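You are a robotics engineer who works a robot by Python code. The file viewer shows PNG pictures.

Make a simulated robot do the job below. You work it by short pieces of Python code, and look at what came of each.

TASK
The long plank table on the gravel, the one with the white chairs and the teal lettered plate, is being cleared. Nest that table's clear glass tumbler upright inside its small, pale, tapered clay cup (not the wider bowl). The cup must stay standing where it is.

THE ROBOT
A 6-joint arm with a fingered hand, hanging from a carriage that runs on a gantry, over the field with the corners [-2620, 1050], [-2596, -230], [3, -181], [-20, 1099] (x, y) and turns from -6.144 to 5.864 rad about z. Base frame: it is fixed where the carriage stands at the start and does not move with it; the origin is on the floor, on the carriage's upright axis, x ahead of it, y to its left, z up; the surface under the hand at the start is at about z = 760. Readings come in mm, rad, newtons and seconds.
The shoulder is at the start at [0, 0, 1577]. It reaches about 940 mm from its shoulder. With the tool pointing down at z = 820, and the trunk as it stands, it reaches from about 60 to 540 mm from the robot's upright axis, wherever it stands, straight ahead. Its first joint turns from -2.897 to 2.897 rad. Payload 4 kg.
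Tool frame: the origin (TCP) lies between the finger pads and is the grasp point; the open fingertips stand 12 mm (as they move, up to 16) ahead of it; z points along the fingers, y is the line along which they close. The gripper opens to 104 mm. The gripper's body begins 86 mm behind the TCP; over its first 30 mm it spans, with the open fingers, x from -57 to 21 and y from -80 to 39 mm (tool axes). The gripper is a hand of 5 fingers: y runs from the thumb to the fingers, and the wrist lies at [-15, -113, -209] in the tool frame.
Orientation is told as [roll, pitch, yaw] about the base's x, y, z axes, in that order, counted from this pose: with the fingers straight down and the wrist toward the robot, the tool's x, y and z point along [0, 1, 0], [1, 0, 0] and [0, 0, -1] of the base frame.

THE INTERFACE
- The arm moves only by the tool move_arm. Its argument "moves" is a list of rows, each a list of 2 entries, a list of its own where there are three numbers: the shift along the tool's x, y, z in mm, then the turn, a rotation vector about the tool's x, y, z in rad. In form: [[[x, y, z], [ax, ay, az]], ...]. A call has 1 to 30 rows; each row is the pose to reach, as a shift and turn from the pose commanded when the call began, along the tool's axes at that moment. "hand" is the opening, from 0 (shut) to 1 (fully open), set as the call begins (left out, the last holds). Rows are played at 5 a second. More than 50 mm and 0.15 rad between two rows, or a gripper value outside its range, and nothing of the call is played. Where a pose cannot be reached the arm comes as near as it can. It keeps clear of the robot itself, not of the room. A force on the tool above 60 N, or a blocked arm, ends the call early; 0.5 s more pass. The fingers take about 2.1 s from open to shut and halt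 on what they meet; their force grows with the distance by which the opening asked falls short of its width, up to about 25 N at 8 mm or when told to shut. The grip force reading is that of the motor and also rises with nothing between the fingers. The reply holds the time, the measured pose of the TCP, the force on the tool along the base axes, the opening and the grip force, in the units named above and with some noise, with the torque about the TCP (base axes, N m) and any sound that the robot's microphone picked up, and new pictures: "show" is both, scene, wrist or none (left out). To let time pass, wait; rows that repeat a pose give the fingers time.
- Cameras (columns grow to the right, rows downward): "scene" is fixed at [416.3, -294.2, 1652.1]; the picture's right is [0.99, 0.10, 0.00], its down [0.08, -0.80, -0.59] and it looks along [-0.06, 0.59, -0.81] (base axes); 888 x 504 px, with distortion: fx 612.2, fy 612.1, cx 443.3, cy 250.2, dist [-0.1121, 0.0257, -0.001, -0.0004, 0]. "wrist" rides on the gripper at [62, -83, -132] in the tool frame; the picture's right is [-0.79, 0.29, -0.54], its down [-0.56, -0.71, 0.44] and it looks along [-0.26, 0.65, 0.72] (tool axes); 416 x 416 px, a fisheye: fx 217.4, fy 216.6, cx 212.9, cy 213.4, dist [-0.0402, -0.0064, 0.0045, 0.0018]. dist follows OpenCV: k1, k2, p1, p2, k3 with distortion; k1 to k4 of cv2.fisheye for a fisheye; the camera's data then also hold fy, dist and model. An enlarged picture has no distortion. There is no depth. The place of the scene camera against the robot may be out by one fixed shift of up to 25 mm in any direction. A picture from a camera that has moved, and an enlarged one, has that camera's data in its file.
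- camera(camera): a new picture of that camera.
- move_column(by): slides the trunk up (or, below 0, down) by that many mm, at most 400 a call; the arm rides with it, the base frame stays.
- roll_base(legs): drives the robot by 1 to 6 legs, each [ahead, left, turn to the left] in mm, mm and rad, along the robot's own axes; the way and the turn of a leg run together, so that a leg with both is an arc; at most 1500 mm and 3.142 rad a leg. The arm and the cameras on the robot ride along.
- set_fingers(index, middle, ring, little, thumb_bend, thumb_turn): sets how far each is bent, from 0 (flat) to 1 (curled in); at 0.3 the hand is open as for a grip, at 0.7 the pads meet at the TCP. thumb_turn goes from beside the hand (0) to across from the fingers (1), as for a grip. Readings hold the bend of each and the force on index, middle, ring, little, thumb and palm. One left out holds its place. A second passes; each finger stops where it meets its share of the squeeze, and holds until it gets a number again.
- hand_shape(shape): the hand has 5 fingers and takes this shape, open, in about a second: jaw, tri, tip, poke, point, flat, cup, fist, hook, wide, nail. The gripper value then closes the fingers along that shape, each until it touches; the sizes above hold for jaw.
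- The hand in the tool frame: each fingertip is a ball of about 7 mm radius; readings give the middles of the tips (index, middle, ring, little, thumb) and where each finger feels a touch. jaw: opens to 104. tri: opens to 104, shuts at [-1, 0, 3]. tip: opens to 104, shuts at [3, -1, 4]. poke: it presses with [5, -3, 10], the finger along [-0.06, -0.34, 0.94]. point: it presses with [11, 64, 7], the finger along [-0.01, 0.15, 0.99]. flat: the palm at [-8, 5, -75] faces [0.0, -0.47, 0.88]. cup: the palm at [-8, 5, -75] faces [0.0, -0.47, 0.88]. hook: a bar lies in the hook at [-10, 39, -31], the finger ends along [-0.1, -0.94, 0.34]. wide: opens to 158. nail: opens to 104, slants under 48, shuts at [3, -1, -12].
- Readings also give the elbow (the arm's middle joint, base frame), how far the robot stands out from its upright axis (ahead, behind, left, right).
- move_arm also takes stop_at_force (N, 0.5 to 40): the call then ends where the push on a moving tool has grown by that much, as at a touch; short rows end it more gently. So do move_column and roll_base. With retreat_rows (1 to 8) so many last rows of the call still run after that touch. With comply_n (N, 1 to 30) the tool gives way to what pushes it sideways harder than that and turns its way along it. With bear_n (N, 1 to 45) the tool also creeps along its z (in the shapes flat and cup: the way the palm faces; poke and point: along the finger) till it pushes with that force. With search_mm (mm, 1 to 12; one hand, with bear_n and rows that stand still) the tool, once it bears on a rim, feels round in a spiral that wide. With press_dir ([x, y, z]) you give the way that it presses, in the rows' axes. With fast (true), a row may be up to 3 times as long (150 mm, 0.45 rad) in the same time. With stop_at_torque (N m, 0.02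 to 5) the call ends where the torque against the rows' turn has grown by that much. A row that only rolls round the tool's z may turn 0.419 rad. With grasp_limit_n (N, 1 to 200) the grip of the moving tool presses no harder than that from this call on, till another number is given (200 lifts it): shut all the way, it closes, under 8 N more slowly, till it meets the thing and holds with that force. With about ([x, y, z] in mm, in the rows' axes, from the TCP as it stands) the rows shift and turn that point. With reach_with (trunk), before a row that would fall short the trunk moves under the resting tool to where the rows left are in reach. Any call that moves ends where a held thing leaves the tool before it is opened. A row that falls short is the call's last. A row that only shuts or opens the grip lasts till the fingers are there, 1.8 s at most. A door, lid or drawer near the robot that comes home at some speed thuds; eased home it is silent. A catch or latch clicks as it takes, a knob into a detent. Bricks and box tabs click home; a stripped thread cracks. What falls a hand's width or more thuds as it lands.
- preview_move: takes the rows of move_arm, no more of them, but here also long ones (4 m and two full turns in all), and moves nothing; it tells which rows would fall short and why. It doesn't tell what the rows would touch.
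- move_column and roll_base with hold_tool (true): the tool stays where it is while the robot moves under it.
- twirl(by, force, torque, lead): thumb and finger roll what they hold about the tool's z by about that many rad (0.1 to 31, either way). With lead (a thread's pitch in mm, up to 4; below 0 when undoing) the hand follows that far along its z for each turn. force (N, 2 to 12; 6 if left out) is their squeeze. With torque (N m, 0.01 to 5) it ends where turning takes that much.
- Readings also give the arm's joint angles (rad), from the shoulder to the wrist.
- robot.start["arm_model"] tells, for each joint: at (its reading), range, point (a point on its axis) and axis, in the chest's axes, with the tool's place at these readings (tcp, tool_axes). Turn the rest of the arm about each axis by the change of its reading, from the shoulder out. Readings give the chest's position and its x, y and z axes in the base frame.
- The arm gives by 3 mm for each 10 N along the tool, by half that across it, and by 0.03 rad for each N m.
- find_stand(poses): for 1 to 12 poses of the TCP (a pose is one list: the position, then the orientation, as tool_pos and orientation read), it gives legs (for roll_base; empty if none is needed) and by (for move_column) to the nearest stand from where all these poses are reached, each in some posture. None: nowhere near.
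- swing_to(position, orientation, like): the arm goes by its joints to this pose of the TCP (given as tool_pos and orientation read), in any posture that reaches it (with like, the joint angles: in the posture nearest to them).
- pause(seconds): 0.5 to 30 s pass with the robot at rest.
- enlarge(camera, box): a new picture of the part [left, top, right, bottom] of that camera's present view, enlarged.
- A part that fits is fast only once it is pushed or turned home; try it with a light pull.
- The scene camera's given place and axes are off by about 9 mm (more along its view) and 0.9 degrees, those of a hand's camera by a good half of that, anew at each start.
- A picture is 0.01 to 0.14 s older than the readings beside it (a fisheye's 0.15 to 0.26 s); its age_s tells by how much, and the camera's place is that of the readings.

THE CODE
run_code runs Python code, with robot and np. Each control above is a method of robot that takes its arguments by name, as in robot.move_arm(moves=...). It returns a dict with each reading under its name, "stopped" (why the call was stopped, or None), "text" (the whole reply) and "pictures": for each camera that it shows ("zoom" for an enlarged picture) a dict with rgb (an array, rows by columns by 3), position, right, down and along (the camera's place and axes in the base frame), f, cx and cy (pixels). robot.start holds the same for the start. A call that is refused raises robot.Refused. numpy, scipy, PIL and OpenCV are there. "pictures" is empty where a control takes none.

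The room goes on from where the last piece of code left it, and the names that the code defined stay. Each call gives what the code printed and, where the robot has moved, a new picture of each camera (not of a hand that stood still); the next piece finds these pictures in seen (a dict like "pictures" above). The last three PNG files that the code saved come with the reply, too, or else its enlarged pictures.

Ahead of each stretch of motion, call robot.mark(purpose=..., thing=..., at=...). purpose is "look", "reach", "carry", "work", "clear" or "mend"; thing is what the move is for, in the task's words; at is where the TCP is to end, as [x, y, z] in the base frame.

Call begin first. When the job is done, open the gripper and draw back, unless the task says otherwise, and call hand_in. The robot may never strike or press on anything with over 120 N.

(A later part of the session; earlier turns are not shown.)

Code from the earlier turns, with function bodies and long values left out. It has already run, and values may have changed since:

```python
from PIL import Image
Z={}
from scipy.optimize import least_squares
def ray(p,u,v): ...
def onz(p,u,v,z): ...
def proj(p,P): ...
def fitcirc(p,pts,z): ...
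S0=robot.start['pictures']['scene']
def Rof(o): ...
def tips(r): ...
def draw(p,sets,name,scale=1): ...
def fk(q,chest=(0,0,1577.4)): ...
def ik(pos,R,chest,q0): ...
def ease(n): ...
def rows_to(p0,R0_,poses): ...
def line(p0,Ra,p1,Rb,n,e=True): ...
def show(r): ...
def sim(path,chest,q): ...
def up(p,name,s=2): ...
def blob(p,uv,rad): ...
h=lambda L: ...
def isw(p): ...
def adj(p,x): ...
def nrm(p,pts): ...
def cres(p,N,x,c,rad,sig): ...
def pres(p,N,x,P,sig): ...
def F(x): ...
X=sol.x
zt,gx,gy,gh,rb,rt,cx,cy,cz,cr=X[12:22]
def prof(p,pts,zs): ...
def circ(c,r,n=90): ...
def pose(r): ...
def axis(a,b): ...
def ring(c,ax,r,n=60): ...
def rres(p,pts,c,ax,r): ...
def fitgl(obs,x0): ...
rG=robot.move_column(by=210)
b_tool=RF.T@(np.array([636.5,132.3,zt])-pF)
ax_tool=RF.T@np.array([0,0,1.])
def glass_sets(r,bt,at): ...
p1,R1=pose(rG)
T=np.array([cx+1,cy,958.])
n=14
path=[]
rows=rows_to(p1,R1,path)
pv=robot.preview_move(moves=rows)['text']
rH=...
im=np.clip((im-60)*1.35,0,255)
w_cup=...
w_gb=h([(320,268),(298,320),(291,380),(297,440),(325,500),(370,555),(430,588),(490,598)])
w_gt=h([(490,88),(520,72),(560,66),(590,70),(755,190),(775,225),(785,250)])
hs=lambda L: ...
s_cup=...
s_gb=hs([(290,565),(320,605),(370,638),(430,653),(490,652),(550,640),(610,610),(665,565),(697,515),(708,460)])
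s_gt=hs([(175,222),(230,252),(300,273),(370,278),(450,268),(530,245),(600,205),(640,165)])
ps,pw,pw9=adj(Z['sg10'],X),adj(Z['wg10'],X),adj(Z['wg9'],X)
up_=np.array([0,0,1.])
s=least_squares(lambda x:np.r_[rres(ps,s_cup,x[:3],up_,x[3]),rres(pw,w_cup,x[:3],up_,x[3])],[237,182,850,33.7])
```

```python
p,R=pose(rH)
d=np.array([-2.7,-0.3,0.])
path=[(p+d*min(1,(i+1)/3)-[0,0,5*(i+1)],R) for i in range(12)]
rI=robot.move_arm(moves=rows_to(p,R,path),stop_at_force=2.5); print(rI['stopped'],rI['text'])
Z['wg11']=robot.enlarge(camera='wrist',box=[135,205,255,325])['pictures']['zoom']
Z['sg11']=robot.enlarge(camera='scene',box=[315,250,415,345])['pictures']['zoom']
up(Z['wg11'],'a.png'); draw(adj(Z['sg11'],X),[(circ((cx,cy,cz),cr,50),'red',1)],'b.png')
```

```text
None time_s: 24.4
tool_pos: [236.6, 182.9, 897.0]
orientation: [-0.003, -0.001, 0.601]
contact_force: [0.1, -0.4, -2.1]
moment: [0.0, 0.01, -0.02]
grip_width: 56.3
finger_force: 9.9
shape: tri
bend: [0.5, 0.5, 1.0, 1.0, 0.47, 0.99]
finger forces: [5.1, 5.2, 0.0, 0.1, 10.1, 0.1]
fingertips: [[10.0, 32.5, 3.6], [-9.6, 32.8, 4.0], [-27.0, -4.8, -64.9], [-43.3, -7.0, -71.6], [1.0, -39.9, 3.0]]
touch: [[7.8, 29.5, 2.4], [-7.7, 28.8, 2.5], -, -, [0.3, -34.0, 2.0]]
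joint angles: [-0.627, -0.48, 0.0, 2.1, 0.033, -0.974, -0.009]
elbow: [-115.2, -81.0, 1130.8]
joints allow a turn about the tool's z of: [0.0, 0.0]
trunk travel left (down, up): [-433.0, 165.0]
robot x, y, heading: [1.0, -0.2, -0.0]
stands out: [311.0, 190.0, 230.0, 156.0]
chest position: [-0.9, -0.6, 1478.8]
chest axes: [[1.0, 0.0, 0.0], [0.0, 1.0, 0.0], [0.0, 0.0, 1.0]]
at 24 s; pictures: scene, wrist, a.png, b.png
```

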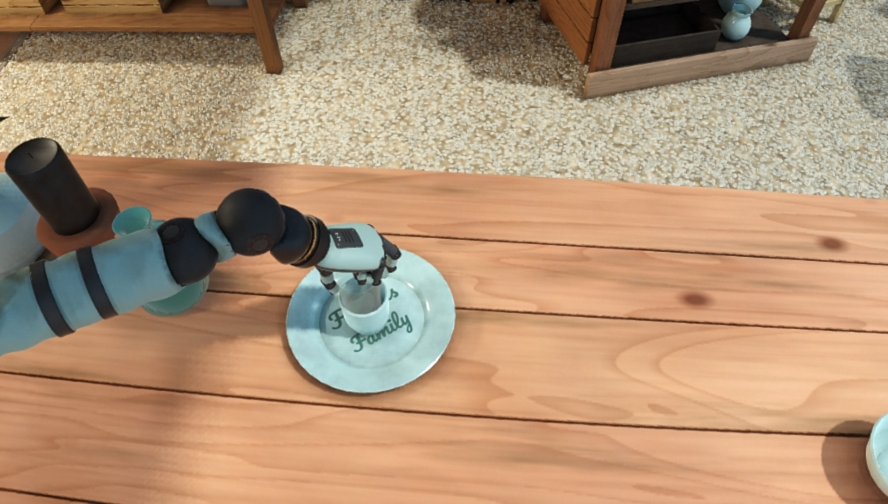

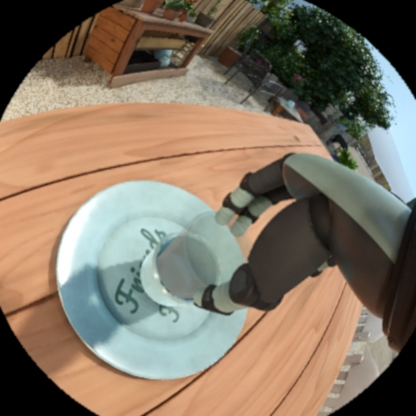

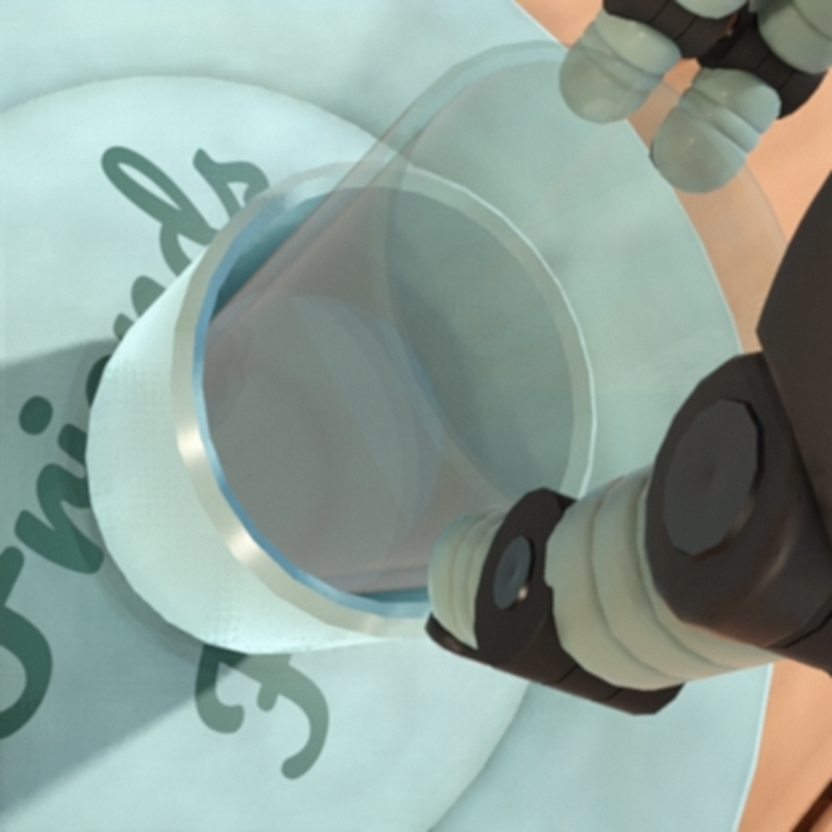

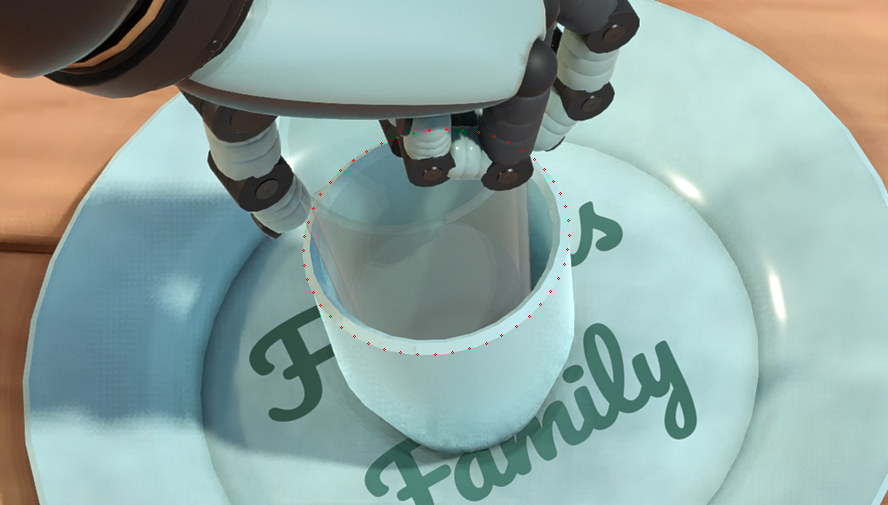

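```python
ps,pw=adj(Z['sg11'],X),adj(Z['wg11'],X)
s_sil=[(527,200),(528,245),(530,288),(312,218),(328,265),(346,310)]
w_sil=h([(415,105),(350,180),(270,265),(212,320),(345,592),(400,590),(425,589)])
w_cup=h([(203,385),(207,330),(222,280),(255,232),(300,202),(360,186),(420,193),(480,220),(530,268),(560,330),(573,400),(568,470),(212,440),(235,500),(280,555),(330,588),(385,601),(425,601)])
zb=897-83.
def sil(p,pts,c):
    o=[]
    for u,v in pts:
        d=ray(p,u,v); zs=np.linspace(zb-20,zb+gh+10,300); P=p['position']+np.outer((zs-p['position'][2])/d[2],d)
        o.append((np.hypot(P[:,0]-c[0],P[:,1]-c[1])-(rb+(rt-rb)*(zs-zb)/gh)).min())
    return np.array(o)
cw=fitcirc(pw,w_cup,848.5); print('cup in wrist',cw,'cup in scene',fitcirc(adj(Z['sg10'],X),s_cup,848.5))
s=least_squares(lambda c:np.r_[sil(ps,s_sil,c),sil(pw,w_sil,c)],[236,182],diff_step=1e-3); print(s.x,s.fun)
for nm,pp,pts in (('scene',ps,s_sil),('wrist',pw,w_sil)): print(nm,sil(pp,pts,[237,183]))
```

```text
cup in wrist (array([238.6, 182. ,  33.1]), np.float64(0.24)) cup in scene (array([236.7, 182.8,  33.7]), np.float64(0.34))
[235.7  180.62] [-1.15 -1.24 -1.02 -1.28 -0.3  -0.02 -0.57 -1.01 -0.92 -0.06 -1.27 -0.71 -0.49]
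scene [-2.86 -2.95 -2.72  1.04  2.02  2.3 ]
wrist [-2.35 -2.8  -2.7  -1.83  1.43  2.    2.22]
at 24 s; pictures: none, as the robot has not moved
```

```python
p,R=pose(rI)
d=np.array([1.7,1.6,0.])
dzs=np.r_[3,6,9,12,np.arange(13.5,32.1,1.5)]
path=[(p+d*min(1,(i+1)/3)-[0,0,dz],R) for i,dz in enumerate(dzs)]
robot.mark(purpose='carry',thing='clear glass tumbler',at=[238,184,874])
rJ=robot.move_arm(moves=rows_to(p,R,path),stop_at_force=2.0); print(rJ['stopped'],rJ['text'])
Z['wg12']=robot.enlarge(camera='wrist',box=[135,200,265,325])['pictures']['zoom']
Z['sg12']=robot.enlarge(camera='scene',box=[315,250,415,345])['pictures']['zoom']
up(Z['wg12'],'a.png'); draw(adj(Z['sg12'],X),[(circ((cx,cy,cz),cr,50),'red',1)],'b.png')
```

```text
stopped in row 17: the force on the tool changed by as much as was asked; the commanded pose now lies on the row's line, as far along as the tool got time_s: 28.3
tool_pos: [240.0, 183.4, 869.5]
orientation: [-0.003, -0.001, 0.601]
contact_force: [0.4, -0.2, -0.8]
moment: [0.03, 0.01, 0.02]
grip_width: 56.3
finger_force: 10.3
shape: tri
bend: [0.5, 0.5, 1.0, 1.0, 0.47, 1.0]
finger forces: [5.0, 5.3, 0.0, 0.1, 10.1, 0.1]
fingertips: [[10.0, 32.5, 3.6], [-9.6, 32.8, 4.0], [-27.0, -4.8, -64.9], [-43.3, -7.0, -71.6], [0.0, -39.5, 2.6]]
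touch: [[7.6, 28.6, 3.7], [-8.2, 29.2, 3.3], -, -, [0.0, -34.0, 2.8]]
joint angles: [-0.62, -0.464, 0.0, 2.004, 0.023, -0.894, -0.005]
elbow: [-111.6, -80.2, 1127.8]
joints allow a turn about the tool's z of: [0.0, 0.0]
trunk travel left (down, up): [-430.0, 168.0]
robot x, y, heading: [1.0, -0.2, -0.0]
stands out: [311.0, 185.0, 230.0, 151.0]
chest position: [-0.9, -0.6, 1478.8]
chest axes: [[1.0, 0.0, 0.0], [0.0, 1.0, 0.0], [0.0, 0.0, 1.0]]
stopped in row 17: the force on the tool changed by as much as was asked; the commanded pose now lies on the row's line, as far along as the tool got
at 28 s; pictures: scene, wrist, a.png, b.png
```

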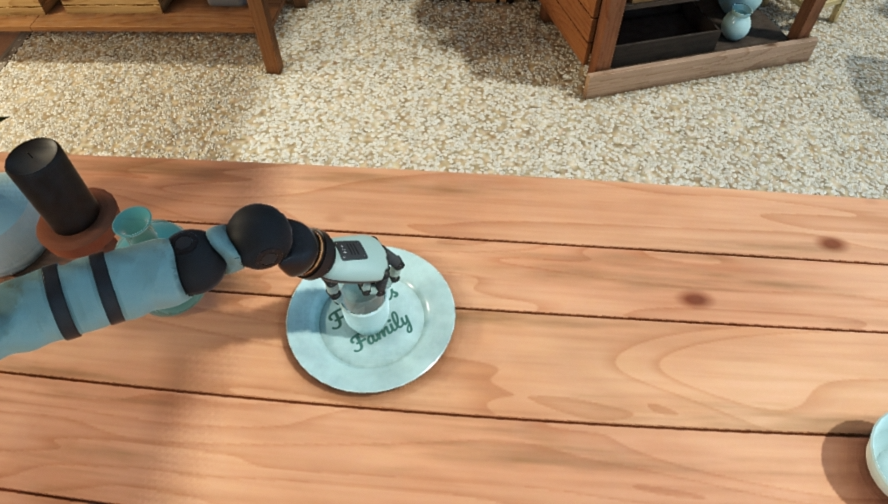

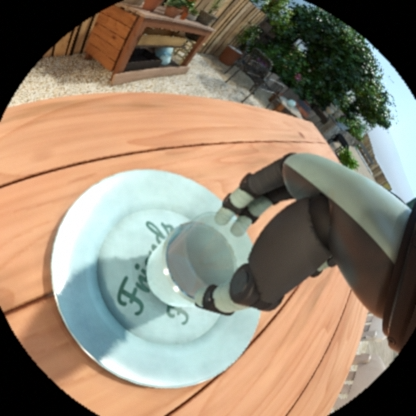

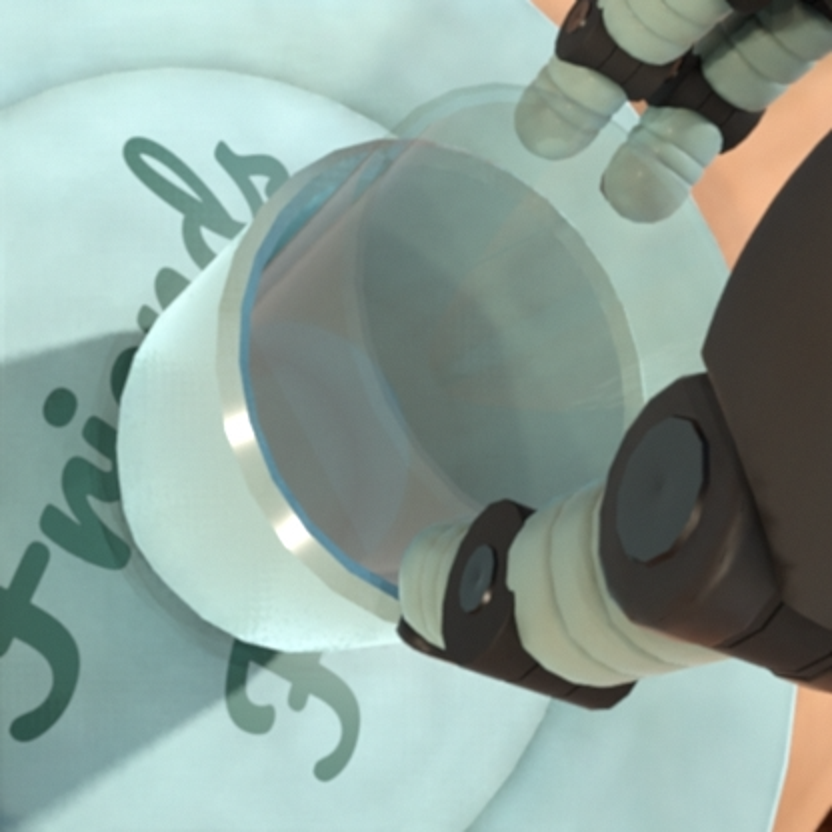

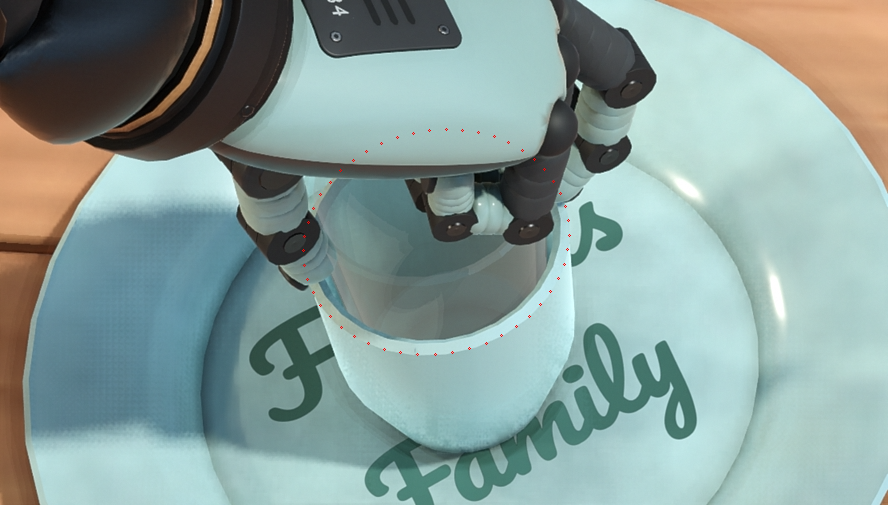

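```python
p,R=pose(rJ)
robot.mark(purpose='clear',thing='clear glass tumbler',at=[240,183,1000])
rK=robot.move_arm(moves=[[[0,0,0],[0,0,0]]],hand=0.9); show(rK)
if rK['stopped'] is None and rK['grip_width']>85 and max(rK['finger forces'])<0.6:
    p,R=pose(rK)
    rL=robot.move_arm(moves=rows_to(p,R,[(p+[0,0,dz],R) for dz in (8,25,52,85,113,130)])); show(rL)
Z['wg13']=robot.enlarge(camera='wrist',box=[105,225,215,335])['pictures']['zoom']
Z['sg13']=robot.enlarge(camera='scene',box=[320,258,410,345])['pictures']['zoom']
up(Z['wg13'],'a.png'); draw(adj(Z['sg13'],X),[(circ((cx,cy,cz),cr,50),'red',1)],'b.png')
```

```text
stopped None
time_s 29.9
tool_pos [240.1, 183.4, 869.7]
orientation [-0.003, -0.001, 0.601]
contact_force [0.0, -0.3, -0.7]
moment [-0.01, 0.04, 0.02]
grip_width 93.2
finger_force 0.1
finger forces [0.0, 0.1, 0.0, 0.0, 0.1, 0.1]
fingertips [[10.4, 53.4, 3.5], [-10.0, 54.2, 4.6], [-26.2, -6.8, -56.3], [-42.6, -10.8, -61.1], [-0.5, -54.1, 2.5]]
joint angles [-0.62, -0.464, 0.0, 2.005, 0.023, -0.895, -0.005]
elbow [-111.6, -80.2, 1127.8]
chest position [-0.9, -0.6, 1478.8]
stopped None
time_s 31.6
tool_pos [238.8, 183.0, 1001.0]
orientation [-0.001, -0.001, 0.604]
contact_force [-0.5, -0.7, -0.6]
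moment [0.04, 0.01, -0.01]
grip_width 93.0
finger_force 0.1
finger forces [0.1, 0.0, 0.0, 0.0, 0.0, 0.0]
fingertips [[10.4, 53.4, 3.5], [-10.0, 54.2, 4.6], [-25.5, -7.2, -54.7], [-42.6, -10.8, -61.1], [-0.5, -54.1, 2.5]]
joint angles [-0.716, -0.438, 0.0, 2.395, 0.267, -1.304, -0.168]
elbow [-94.2, -77.7, 1122.9]
chest position [-1.0, -0.6, 1478.8]
at 32 s; pictures: scene, wrist, a.png, b.png
```

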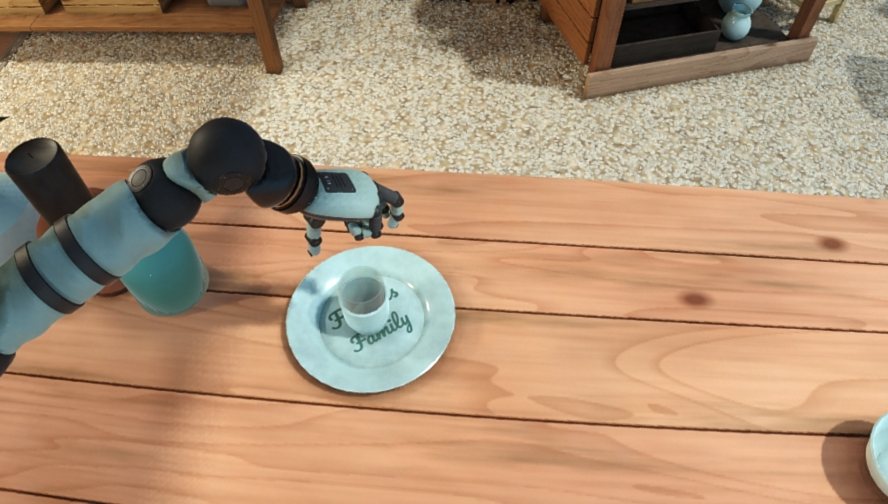

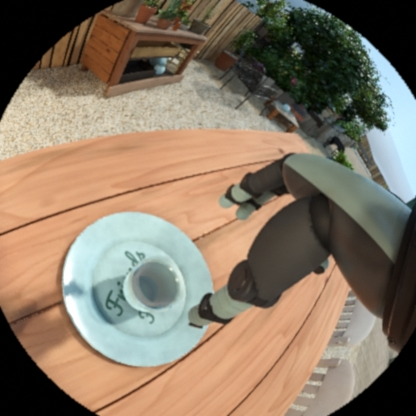

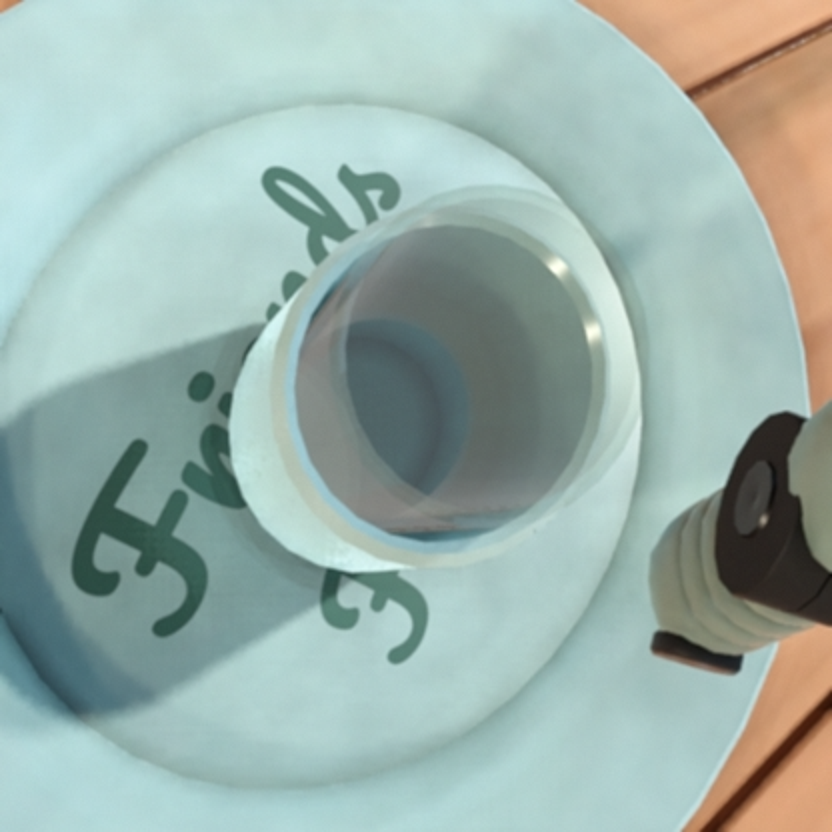

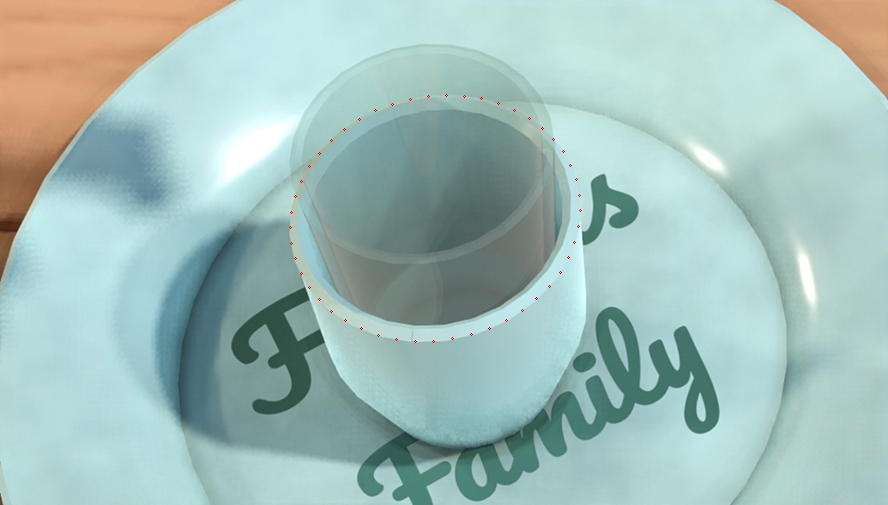

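```python
ps=adj(Z['sg13'],X)
top=[(290,165),(297,125),(325,85),(375,54),(425,44),(475,52),(520,78),(547,115),(553,155),(535,210),(490,248),(430,264),(375,260),(325,237)]
for z in (876,879,882): print(z,fitcirc(ps,top,z))
a=S0['rgb']; b=seen['scene']['rgb']
Image.fromarray(np.vstack([a[120:504],b[120:504]]).astype(np.uint8)).save('a.png')
```

```text
876 (array([236.3, 184.6,  34.1]), np.float64(0.47))
879 (array([237. , 182.7,  33.9]), np.float64(0.46))
882 (array([237.7, 180.8,  33.8]), np.float64(0.46))
at 32 s; pictures: a.png
```

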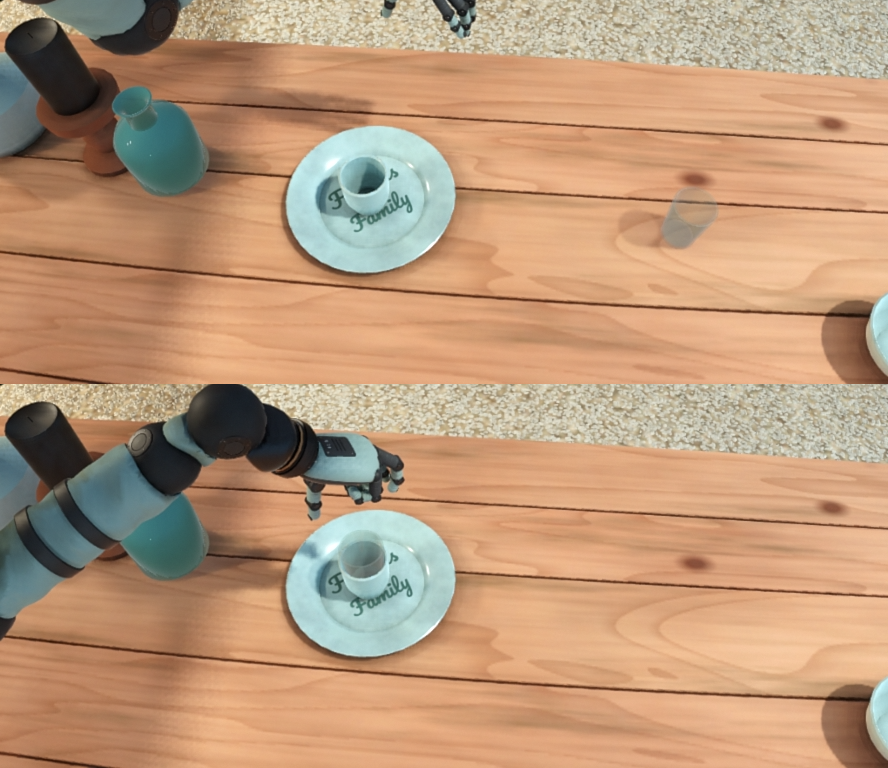

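Request:
hand_in()

```text
Handed in.
```

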